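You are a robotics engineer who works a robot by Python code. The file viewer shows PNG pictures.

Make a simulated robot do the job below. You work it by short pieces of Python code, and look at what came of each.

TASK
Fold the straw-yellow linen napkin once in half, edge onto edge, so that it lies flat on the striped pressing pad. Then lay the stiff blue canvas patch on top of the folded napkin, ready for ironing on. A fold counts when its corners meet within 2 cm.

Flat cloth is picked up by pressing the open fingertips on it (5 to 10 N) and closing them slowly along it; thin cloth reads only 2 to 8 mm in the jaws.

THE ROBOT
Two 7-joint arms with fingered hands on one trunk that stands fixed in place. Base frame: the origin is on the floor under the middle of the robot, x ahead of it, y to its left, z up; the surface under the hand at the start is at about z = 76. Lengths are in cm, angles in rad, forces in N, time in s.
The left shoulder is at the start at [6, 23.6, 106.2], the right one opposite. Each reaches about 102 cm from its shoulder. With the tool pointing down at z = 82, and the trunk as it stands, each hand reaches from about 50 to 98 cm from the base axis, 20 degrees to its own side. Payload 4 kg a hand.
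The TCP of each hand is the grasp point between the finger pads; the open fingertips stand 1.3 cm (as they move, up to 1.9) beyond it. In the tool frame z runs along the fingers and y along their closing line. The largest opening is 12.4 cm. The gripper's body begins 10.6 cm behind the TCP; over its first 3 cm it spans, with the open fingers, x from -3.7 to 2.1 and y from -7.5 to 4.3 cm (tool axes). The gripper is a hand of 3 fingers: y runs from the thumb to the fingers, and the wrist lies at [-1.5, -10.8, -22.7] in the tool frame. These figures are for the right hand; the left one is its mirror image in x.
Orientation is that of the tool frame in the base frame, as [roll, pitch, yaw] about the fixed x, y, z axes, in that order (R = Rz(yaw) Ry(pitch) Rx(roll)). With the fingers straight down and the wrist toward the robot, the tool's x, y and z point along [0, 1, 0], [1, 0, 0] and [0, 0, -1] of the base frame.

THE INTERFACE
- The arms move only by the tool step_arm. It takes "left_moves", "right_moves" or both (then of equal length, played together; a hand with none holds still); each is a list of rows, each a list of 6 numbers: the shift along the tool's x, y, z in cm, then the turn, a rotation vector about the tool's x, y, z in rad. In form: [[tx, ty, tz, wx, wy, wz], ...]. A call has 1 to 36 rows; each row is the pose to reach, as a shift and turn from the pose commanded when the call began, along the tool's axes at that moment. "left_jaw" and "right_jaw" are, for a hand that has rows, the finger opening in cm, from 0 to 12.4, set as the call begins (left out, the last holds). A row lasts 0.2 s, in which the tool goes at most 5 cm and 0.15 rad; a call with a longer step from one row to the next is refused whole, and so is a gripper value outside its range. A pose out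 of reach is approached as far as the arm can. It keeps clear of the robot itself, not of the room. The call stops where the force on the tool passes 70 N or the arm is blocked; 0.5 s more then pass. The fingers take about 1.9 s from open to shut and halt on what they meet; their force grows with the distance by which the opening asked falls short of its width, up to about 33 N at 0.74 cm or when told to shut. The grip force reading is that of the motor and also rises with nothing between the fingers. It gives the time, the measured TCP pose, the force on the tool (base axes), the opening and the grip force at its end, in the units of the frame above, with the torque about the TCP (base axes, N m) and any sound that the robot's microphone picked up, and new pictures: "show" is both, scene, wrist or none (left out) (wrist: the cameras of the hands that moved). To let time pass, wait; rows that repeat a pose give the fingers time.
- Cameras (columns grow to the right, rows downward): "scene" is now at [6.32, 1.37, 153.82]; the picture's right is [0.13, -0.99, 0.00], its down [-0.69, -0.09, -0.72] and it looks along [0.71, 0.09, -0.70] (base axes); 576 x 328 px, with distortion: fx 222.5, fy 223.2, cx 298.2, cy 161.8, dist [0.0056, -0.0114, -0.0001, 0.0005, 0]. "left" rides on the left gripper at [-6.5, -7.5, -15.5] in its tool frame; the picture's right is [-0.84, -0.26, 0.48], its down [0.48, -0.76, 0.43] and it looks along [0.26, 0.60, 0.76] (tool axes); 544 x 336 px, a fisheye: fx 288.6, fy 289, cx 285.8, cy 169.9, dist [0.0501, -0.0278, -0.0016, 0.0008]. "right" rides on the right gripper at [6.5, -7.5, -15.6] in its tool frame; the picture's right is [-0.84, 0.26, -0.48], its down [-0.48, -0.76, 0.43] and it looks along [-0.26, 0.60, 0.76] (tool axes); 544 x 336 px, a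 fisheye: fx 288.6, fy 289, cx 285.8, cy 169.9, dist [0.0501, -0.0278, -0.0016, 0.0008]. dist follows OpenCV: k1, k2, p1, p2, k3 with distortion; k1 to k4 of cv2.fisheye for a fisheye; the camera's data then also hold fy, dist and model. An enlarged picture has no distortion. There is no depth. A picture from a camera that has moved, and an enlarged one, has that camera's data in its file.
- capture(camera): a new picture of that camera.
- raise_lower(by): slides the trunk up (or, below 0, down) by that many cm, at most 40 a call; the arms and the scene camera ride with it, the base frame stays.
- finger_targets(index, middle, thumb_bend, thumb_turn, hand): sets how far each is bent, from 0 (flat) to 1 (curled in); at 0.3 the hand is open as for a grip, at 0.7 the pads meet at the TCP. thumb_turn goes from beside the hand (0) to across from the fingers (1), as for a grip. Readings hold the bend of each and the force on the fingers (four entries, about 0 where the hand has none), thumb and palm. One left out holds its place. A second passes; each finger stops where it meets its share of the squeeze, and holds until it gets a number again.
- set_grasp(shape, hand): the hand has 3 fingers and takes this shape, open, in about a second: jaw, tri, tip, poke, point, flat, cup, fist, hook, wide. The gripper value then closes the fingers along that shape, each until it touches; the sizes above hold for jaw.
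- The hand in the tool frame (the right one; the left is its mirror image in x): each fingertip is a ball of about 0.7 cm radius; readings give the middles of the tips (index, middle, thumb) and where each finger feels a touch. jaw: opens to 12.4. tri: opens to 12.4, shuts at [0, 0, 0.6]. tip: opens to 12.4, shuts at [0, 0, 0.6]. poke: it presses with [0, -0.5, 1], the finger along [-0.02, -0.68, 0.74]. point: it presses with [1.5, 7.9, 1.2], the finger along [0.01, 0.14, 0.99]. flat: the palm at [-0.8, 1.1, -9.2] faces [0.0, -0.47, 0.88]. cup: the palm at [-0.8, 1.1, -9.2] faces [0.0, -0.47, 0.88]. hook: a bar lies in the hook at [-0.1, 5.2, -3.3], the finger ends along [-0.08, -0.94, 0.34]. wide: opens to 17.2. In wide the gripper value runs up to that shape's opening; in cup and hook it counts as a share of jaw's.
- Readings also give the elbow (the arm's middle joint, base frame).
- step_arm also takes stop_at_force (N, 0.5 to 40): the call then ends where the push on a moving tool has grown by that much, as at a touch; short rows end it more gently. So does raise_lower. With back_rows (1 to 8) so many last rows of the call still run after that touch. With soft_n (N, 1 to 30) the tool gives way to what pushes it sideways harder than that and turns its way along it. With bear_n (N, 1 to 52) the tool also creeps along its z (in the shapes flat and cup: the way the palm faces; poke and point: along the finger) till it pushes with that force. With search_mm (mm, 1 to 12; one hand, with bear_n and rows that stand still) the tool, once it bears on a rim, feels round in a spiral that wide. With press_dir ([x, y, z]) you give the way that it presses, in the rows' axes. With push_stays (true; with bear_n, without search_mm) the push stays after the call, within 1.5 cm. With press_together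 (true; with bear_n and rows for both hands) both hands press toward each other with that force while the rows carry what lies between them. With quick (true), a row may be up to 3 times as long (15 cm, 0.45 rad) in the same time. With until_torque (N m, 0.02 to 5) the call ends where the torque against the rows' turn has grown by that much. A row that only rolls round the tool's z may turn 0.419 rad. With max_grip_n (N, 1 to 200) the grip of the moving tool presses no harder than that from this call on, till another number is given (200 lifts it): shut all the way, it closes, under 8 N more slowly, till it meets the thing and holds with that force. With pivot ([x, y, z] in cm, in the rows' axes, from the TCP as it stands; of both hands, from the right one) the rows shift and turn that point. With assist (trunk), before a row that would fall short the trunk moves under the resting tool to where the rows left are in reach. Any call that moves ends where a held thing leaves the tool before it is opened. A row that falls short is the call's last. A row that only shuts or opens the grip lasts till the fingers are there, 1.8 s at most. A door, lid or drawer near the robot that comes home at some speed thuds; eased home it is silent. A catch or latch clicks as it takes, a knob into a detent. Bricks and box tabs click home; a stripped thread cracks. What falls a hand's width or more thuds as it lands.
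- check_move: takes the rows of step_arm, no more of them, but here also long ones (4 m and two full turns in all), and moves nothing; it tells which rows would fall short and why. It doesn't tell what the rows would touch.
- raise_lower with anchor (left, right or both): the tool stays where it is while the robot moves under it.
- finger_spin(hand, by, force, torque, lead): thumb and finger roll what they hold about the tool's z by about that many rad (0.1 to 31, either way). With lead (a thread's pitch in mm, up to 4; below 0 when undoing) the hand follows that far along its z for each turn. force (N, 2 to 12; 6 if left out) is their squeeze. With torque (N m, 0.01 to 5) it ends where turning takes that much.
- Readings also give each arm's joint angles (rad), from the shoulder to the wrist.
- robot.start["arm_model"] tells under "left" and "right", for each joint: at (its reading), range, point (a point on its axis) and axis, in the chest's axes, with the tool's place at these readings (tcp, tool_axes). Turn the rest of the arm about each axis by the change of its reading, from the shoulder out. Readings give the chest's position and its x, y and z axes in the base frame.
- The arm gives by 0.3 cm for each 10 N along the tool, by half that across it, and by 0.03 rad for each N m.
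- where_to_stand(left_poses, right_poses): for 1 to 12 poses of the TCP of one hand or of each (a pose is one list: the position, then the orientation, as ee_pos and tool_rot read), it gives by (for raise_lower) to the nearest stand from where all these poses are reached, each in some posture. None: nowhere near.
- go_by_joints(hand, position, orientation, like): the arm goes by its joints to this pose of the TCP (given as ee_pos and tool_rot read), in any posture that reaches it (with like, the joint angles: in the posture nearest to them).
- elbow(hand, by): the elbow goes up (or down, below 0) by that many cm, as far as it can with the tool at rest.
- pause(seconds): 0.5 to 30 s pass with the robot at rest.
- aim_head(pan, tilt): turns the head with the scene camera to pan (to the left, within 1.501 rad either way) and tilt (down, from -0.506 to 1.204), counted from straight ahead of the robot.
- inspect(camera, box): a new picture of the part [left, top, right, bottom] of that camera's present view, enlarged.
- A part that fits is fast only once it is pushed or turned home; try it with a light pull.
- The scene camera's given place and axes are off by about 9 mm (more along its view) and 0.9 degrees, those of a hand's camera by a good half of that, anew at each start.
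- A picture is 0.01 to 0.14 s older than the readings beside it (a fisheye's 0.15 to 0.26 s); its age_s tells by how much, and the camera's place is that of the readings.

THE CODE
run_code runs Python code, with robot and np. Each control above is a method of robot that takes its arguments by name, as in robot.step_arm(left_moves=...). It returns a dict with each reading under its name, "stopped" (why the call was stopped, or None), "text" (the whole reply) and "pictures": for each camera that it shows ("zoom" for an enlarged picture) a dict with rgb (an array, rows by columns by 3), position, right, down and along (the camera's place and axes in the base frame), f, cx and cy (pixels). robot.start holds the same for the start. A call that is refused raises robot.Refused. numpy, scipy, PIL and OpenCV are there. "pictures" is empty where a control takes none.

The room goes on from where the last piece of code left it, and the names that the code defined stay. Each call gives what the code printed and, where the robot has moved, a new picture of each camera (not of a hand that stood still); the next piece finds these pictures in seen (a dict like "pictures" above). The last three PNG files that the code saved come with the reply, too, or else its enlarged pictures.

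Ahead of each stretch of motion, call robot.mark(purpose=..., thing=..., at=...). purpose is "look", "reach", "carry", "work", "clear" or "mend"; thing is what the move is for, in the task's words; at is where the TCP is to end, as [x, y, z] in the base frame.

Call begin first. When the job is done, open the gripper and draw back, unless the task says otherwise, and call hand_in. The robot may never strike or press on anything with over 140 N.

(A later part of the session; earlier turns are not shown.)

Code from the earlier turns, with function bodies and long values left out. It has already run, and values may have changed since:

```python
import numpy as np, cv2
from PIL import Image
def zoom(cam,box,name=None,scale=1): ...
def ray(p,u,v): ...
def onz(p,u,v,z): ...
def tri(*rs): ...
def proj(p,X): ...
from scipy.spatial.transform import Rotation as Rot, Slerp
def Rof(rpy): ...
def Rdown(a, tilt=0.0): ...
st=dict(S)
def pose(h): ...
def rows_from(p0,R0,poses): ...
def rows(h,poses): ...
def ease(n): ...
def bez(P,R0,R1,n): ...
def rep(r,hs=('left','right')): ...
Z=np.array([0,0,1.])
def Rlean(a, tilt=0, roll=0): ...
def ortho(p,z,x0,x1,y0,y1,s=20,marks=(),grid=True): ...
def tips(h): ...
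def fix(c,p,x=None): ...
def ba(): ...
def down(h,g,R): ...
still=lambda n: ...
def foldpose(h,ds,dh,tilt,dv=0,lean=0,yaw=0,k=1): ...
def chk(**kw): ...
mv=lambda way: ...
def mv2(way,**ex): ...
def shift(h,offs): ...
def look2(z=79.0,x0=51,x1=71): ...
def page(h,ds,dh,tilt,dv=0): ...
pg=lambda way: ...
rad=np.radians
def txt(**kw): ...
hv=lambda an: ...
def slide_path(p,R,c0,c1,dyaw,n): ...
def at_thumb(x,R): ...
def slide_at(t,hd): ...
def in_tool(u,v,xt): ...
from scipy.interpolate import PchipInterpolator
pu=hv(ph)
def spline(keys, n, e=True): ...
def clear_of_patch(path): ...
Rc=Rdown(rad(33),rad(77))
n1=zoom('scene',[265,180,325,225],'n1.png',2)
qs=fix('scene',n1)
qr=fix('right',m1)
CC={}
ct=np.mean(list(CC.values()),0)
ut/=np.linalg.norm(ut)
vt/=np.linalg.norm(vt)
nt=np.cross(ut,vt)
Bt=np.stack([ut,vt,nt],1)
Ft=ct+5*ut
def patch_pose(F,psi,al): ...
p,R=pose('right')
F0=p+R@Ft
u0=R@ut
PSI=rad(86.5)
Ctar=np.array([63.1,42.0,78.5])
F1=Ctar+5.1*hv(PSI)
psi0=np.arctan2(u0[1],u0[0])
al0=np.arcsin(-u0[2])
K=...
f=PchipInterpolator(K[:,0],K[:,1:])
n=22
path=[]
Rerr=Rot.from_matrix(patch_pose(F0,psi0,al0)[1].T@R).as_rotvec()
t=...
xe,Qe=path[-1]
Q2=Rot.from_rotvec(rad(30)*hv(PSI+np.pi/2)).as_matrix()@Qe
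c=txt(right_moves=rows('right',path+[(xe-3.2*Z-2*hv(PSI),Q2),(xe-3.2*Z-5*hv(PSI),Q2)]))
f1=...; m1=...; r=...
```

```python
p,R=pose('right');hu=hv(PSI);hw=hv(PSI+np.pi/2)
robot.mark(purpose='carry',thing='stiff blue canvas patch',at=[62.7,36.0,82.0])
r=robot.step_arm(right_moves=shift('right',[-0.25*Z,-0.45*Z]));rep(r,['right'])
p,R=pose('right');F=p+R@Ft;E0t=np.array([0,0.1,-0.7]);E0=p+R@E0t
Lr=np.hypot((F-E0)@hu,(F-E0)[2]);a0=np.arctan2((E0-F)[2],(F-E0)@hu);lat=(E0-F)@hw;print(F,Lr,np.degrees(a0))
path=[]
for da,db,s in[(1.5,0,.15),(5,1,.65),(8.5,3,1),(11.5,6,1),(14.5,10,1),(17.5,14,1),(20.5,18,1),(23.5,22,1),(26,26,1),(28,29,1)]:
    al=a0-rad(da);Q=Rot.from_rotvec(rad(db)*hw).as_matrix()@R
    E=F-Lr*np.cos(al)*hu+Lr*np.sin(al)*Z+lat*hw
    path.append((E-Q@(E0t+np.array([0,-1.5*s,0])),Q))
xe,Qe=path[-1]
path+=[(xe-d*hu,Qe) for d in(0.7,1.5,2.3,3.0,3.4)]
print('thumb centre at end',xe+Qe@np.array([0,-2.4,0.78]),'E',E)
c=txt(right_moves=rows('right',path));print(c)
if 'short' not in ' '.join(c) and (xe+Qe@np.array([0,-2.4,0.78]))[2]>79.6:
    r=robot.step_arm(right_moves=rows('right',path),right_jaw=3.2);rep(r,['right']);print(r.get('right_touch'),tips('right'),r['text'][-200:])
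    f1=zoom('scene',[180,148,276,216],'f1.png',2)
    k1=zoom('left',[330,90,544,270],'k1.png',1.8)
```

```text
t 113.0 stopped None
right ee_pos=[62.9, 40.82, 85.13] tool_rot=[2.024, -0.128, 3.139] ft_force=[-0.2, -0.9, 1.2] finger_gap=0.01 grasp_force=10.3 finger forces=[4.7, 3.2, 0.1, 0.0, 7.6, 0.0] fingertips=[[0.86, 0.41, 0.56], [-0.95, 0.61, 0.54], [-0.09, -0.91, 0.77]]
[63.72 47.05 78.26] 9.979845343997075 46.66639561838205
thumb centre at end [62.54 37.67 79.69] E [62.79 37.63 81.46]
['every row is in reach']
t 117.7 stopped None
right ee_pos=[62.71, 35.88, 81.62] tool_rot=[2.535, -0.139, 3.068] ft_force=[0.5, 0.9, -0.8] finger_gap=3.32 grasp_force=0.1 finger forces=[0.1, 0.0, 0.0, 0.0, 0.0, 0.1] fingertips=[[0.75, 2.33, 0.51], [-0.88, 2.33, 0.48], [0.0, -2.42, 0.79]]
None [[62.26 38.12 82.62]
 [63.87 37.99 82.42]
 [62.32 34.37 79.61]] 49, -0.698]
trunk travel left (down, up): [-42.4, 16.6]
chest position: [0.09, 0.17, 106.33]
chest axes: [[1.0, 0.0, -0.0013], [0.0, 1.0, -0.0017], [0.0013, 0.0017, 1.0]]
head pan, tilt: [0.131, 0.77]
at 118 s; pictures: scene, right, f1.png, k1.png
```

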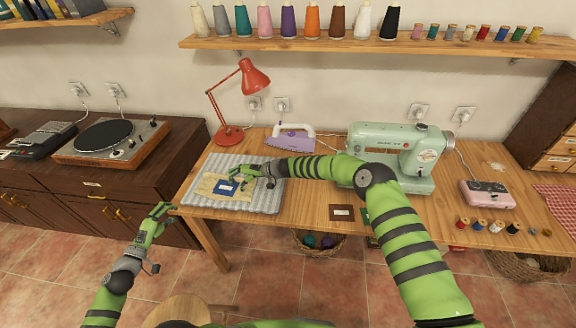

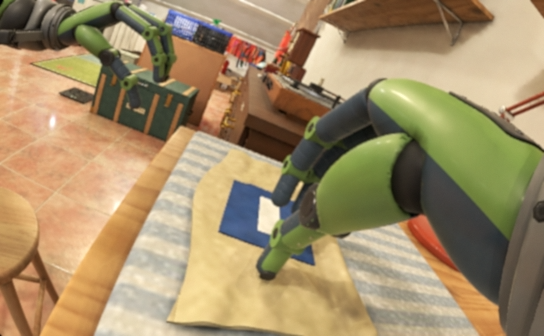

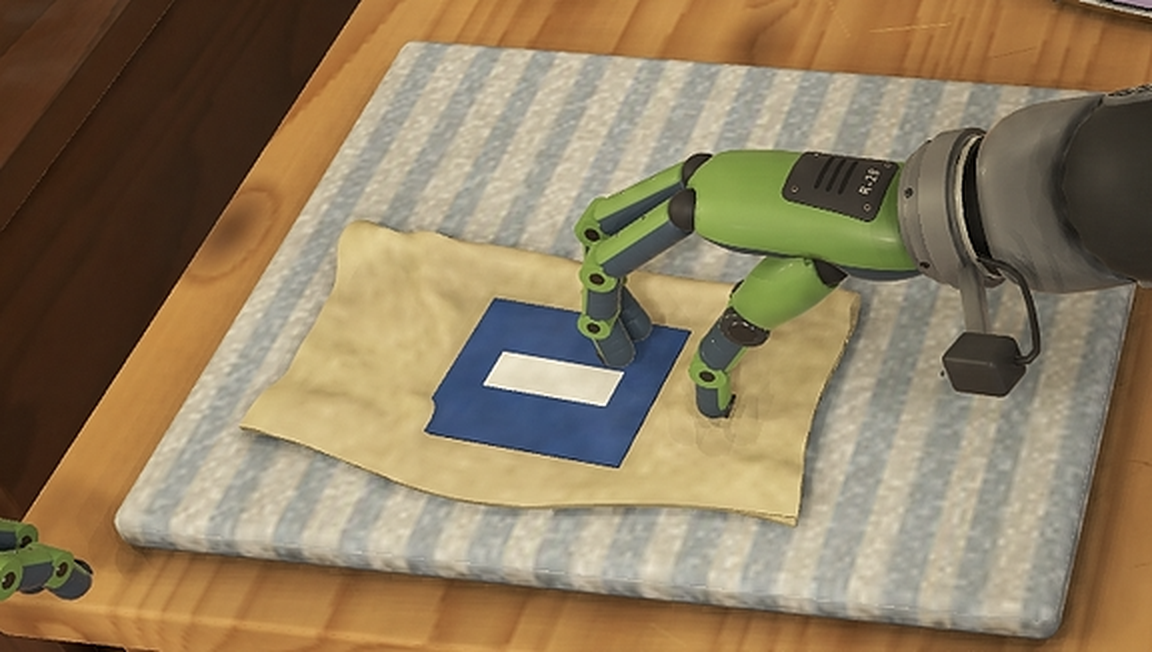

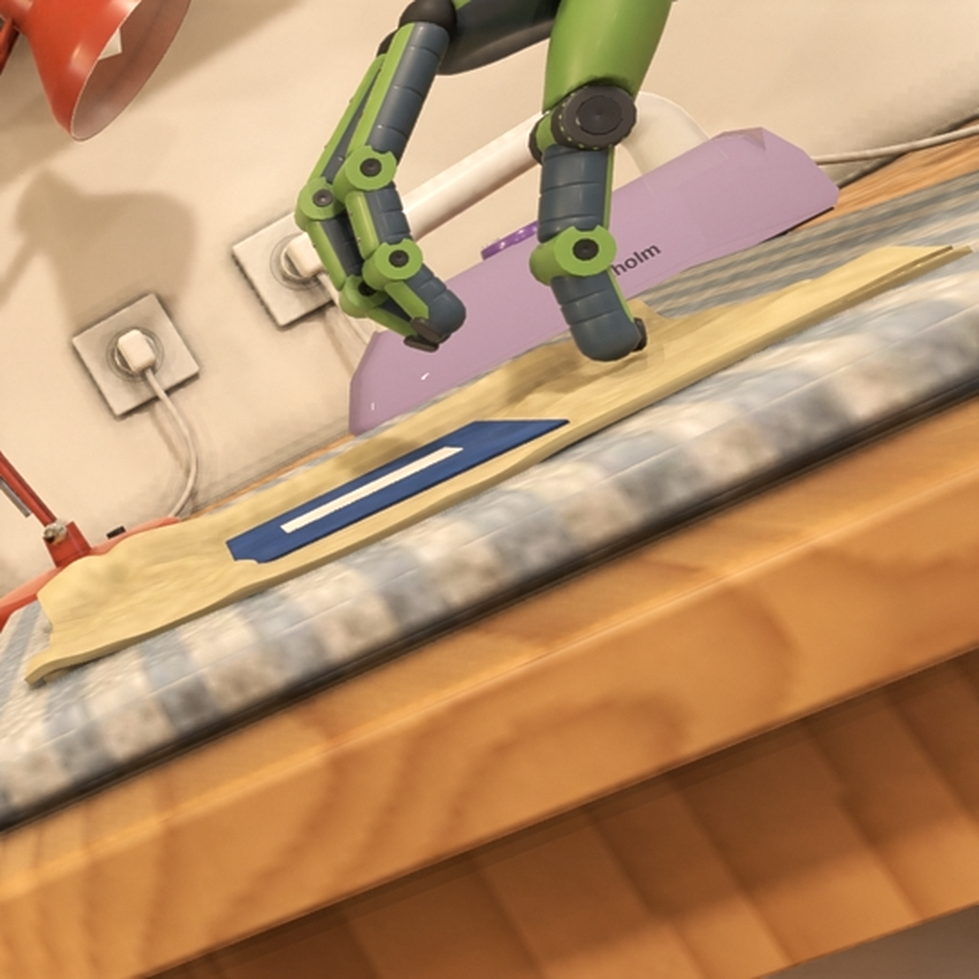

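```python
p,R=pose('right');t=np.array([56,14,97.]);Rf=Rdown(rad(55),rad(25))
path=bez([p,p+9*Z-2*hu,t],R,Rf,10);c=txt(right_moves=rows('right',path));print(c)
if 'short' not in ' '.join(c):
    robot.mark(purpose='clear',thing='stiff blue canvas patch',at=[float(v) for v in t])
    r=robot.step_arm(right_moves=rows('right',path),right_jaw=9);rep(r);print(st['right_elbow'])
f1=zoom('scene',[180,148,276,216],'f1.png',2)
f2=zoom('scene',[205,178,237,198],'f2.png',1.6)
pl_=robot.capture(camera='left')['pictures']['left']
k1=zoom('left',[310,190,420,275],'k1.png',1.8)
```

```text
['every row is in reach']
t 120.1 stopped None
left ee_pos=[46.12, 55.89, 81.98] tool_rot=[2.091, -0.002, 1.518] ft_force=[0.6, 0.4, 0.1] finger_gap=3.25 grasp_force=0.2 finger forces=[0.1, 0.1, 0.0, 0.1, 0.0, 0.1] fingertips=[[-0.81, 2.24, 0.58], [0.92, 2.27, 0.44], [-0.05, -2.44, 0.75]]
right ee_pos=[55.93, 13.8, 97.13] tool_rot=[2.7, 0.002, 2.535] ft_force=[0.8, 0.2, -0.1] finger_gap=8.85 grasp_force=0.1 finger forces=[0.1, 0.1, 0.1, 0.1, 0.1, 0.0] fingertips=[[0.85, 5.2, 0.48], [-0.92, 5.22, 0.57], [0.03, -5.27, 0.4]]
[40.9, -39.65, 117.33]
at 120 s; pictures: scene, right, f1.png, f2.png, k1.png
```

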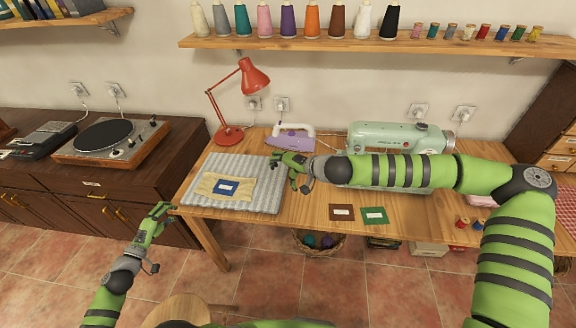

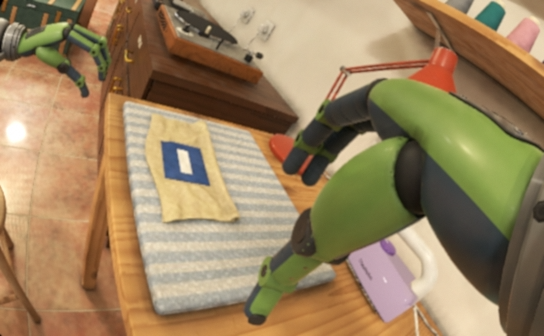

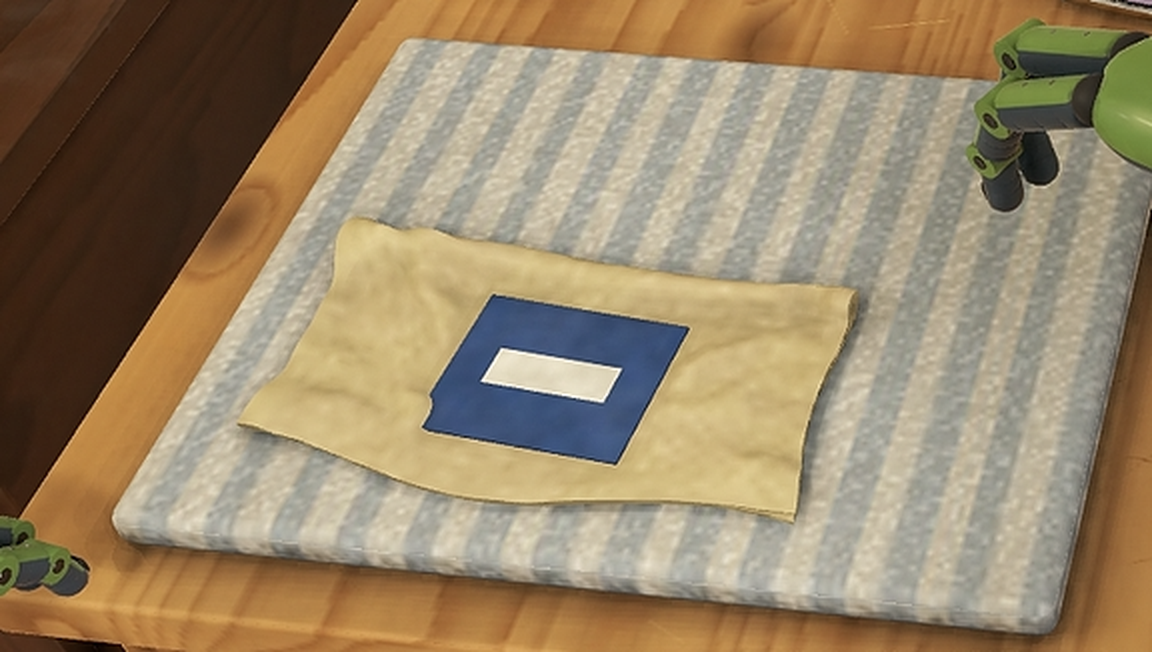

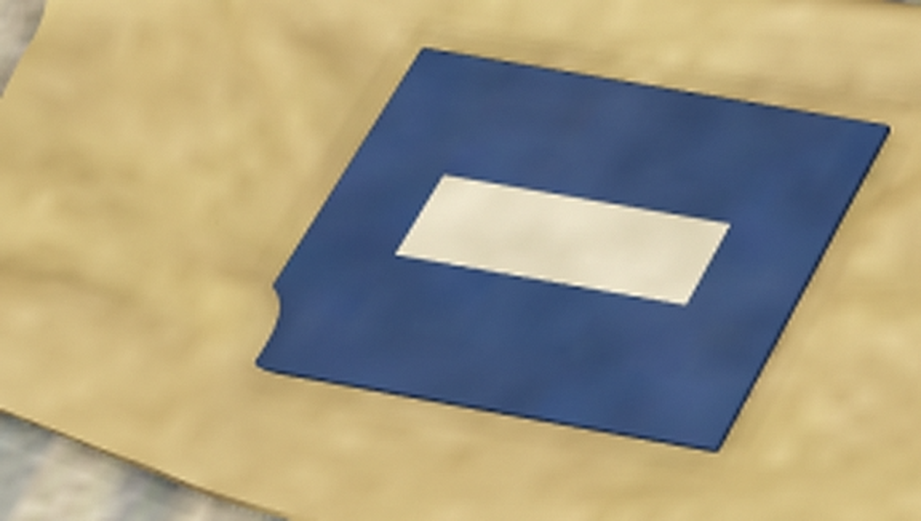

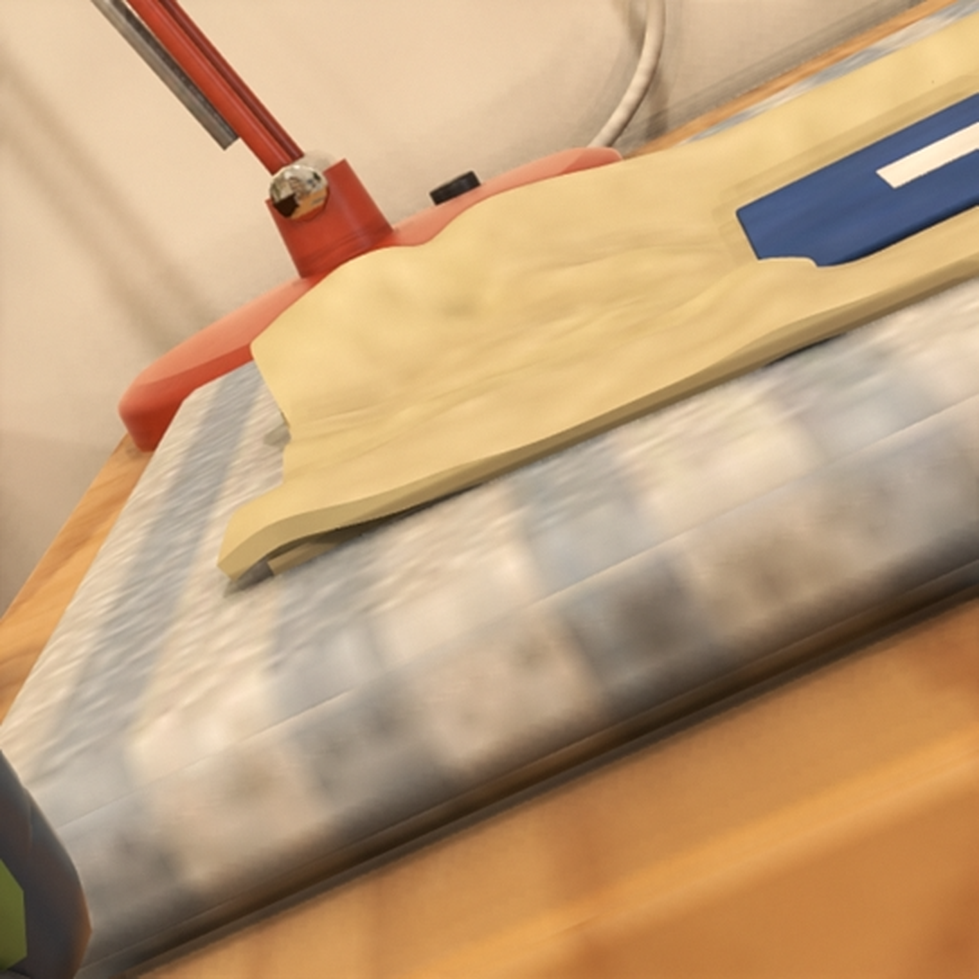

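```python
m1=zoom('right',[150,125,215,190],'m1.png',1.8)
m2=zoom('right',[150,190,250,240],'m2.png',1.8)
gs=fix('scene',f1);q=fix('left',k1)
TLp,e=tri(ray(q,230/1.8,578/1.8),ray(gs,237/2,425/2));print('upper left',TLp,e)
for z in(77.9,78.0):B=onz(q,272/1.8,573/1.8,z);print('lower left',B,np.linalg.norm(B-TLp))
print('right pair',onz(gs,797/2,515/2,78.35),onz(gs,793/2,522/2,78.1))
Image.fromarray(ortho(gs,78.5,50,75,24,60,28)).save('o1.png')
```

```text
upper left [58.96 55.6  78.16] [0.04, 0.04]
lower left [59.6  55.23 77.9 ] 0.7825995349496767
lower left [59.06 55.15 78.  ] 0.4967842248302822
right pair [57.08 29.13 78.35] [56.88 29.29 78.1 ]
at 120 s; pictures: m1.png, m2.png, o1.png
```

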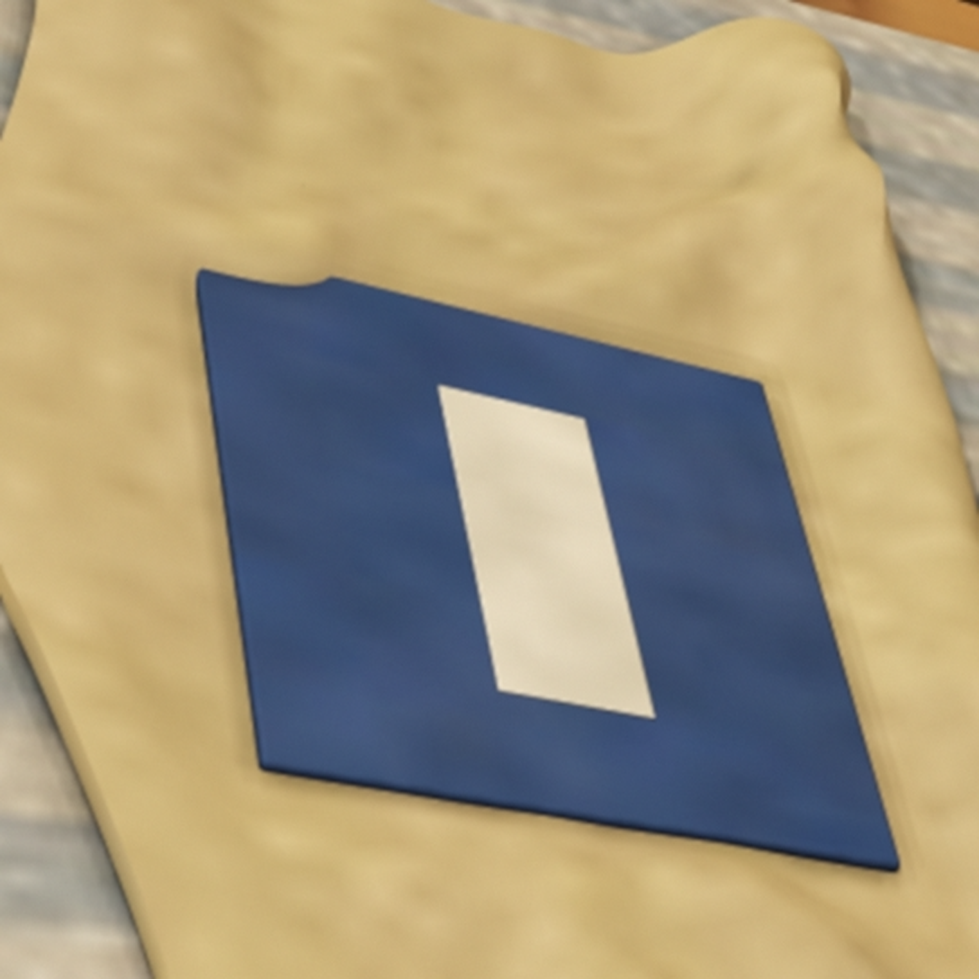

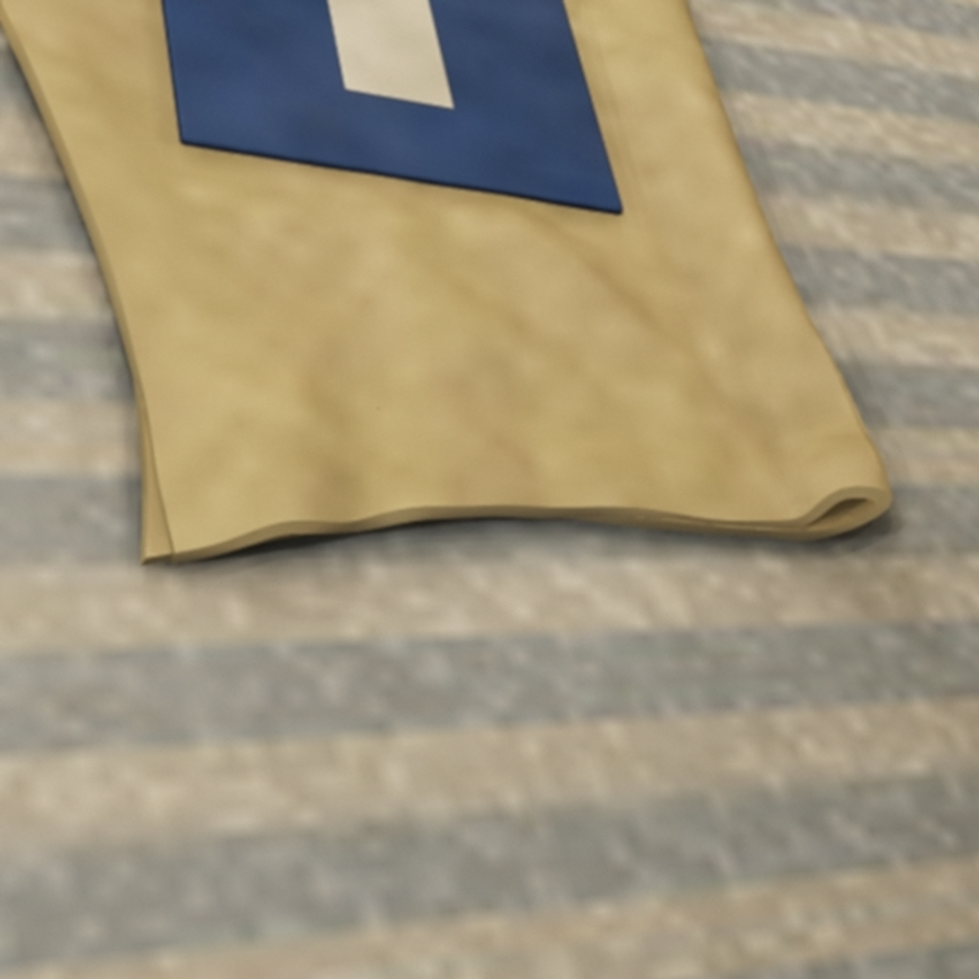

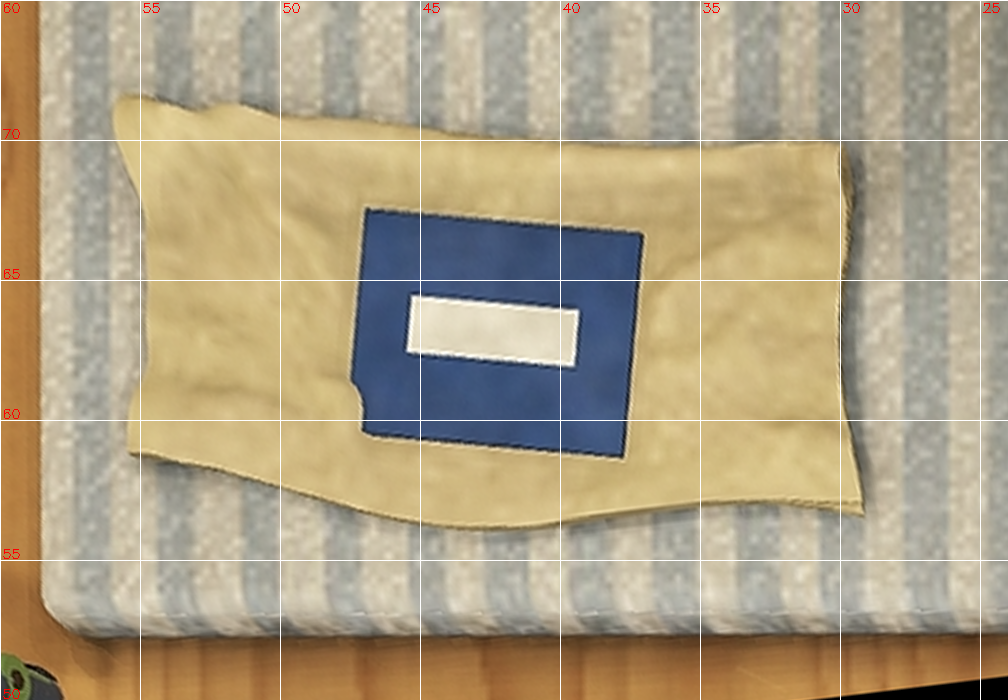

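Request:
hand_in()

```text
Handed in.
```

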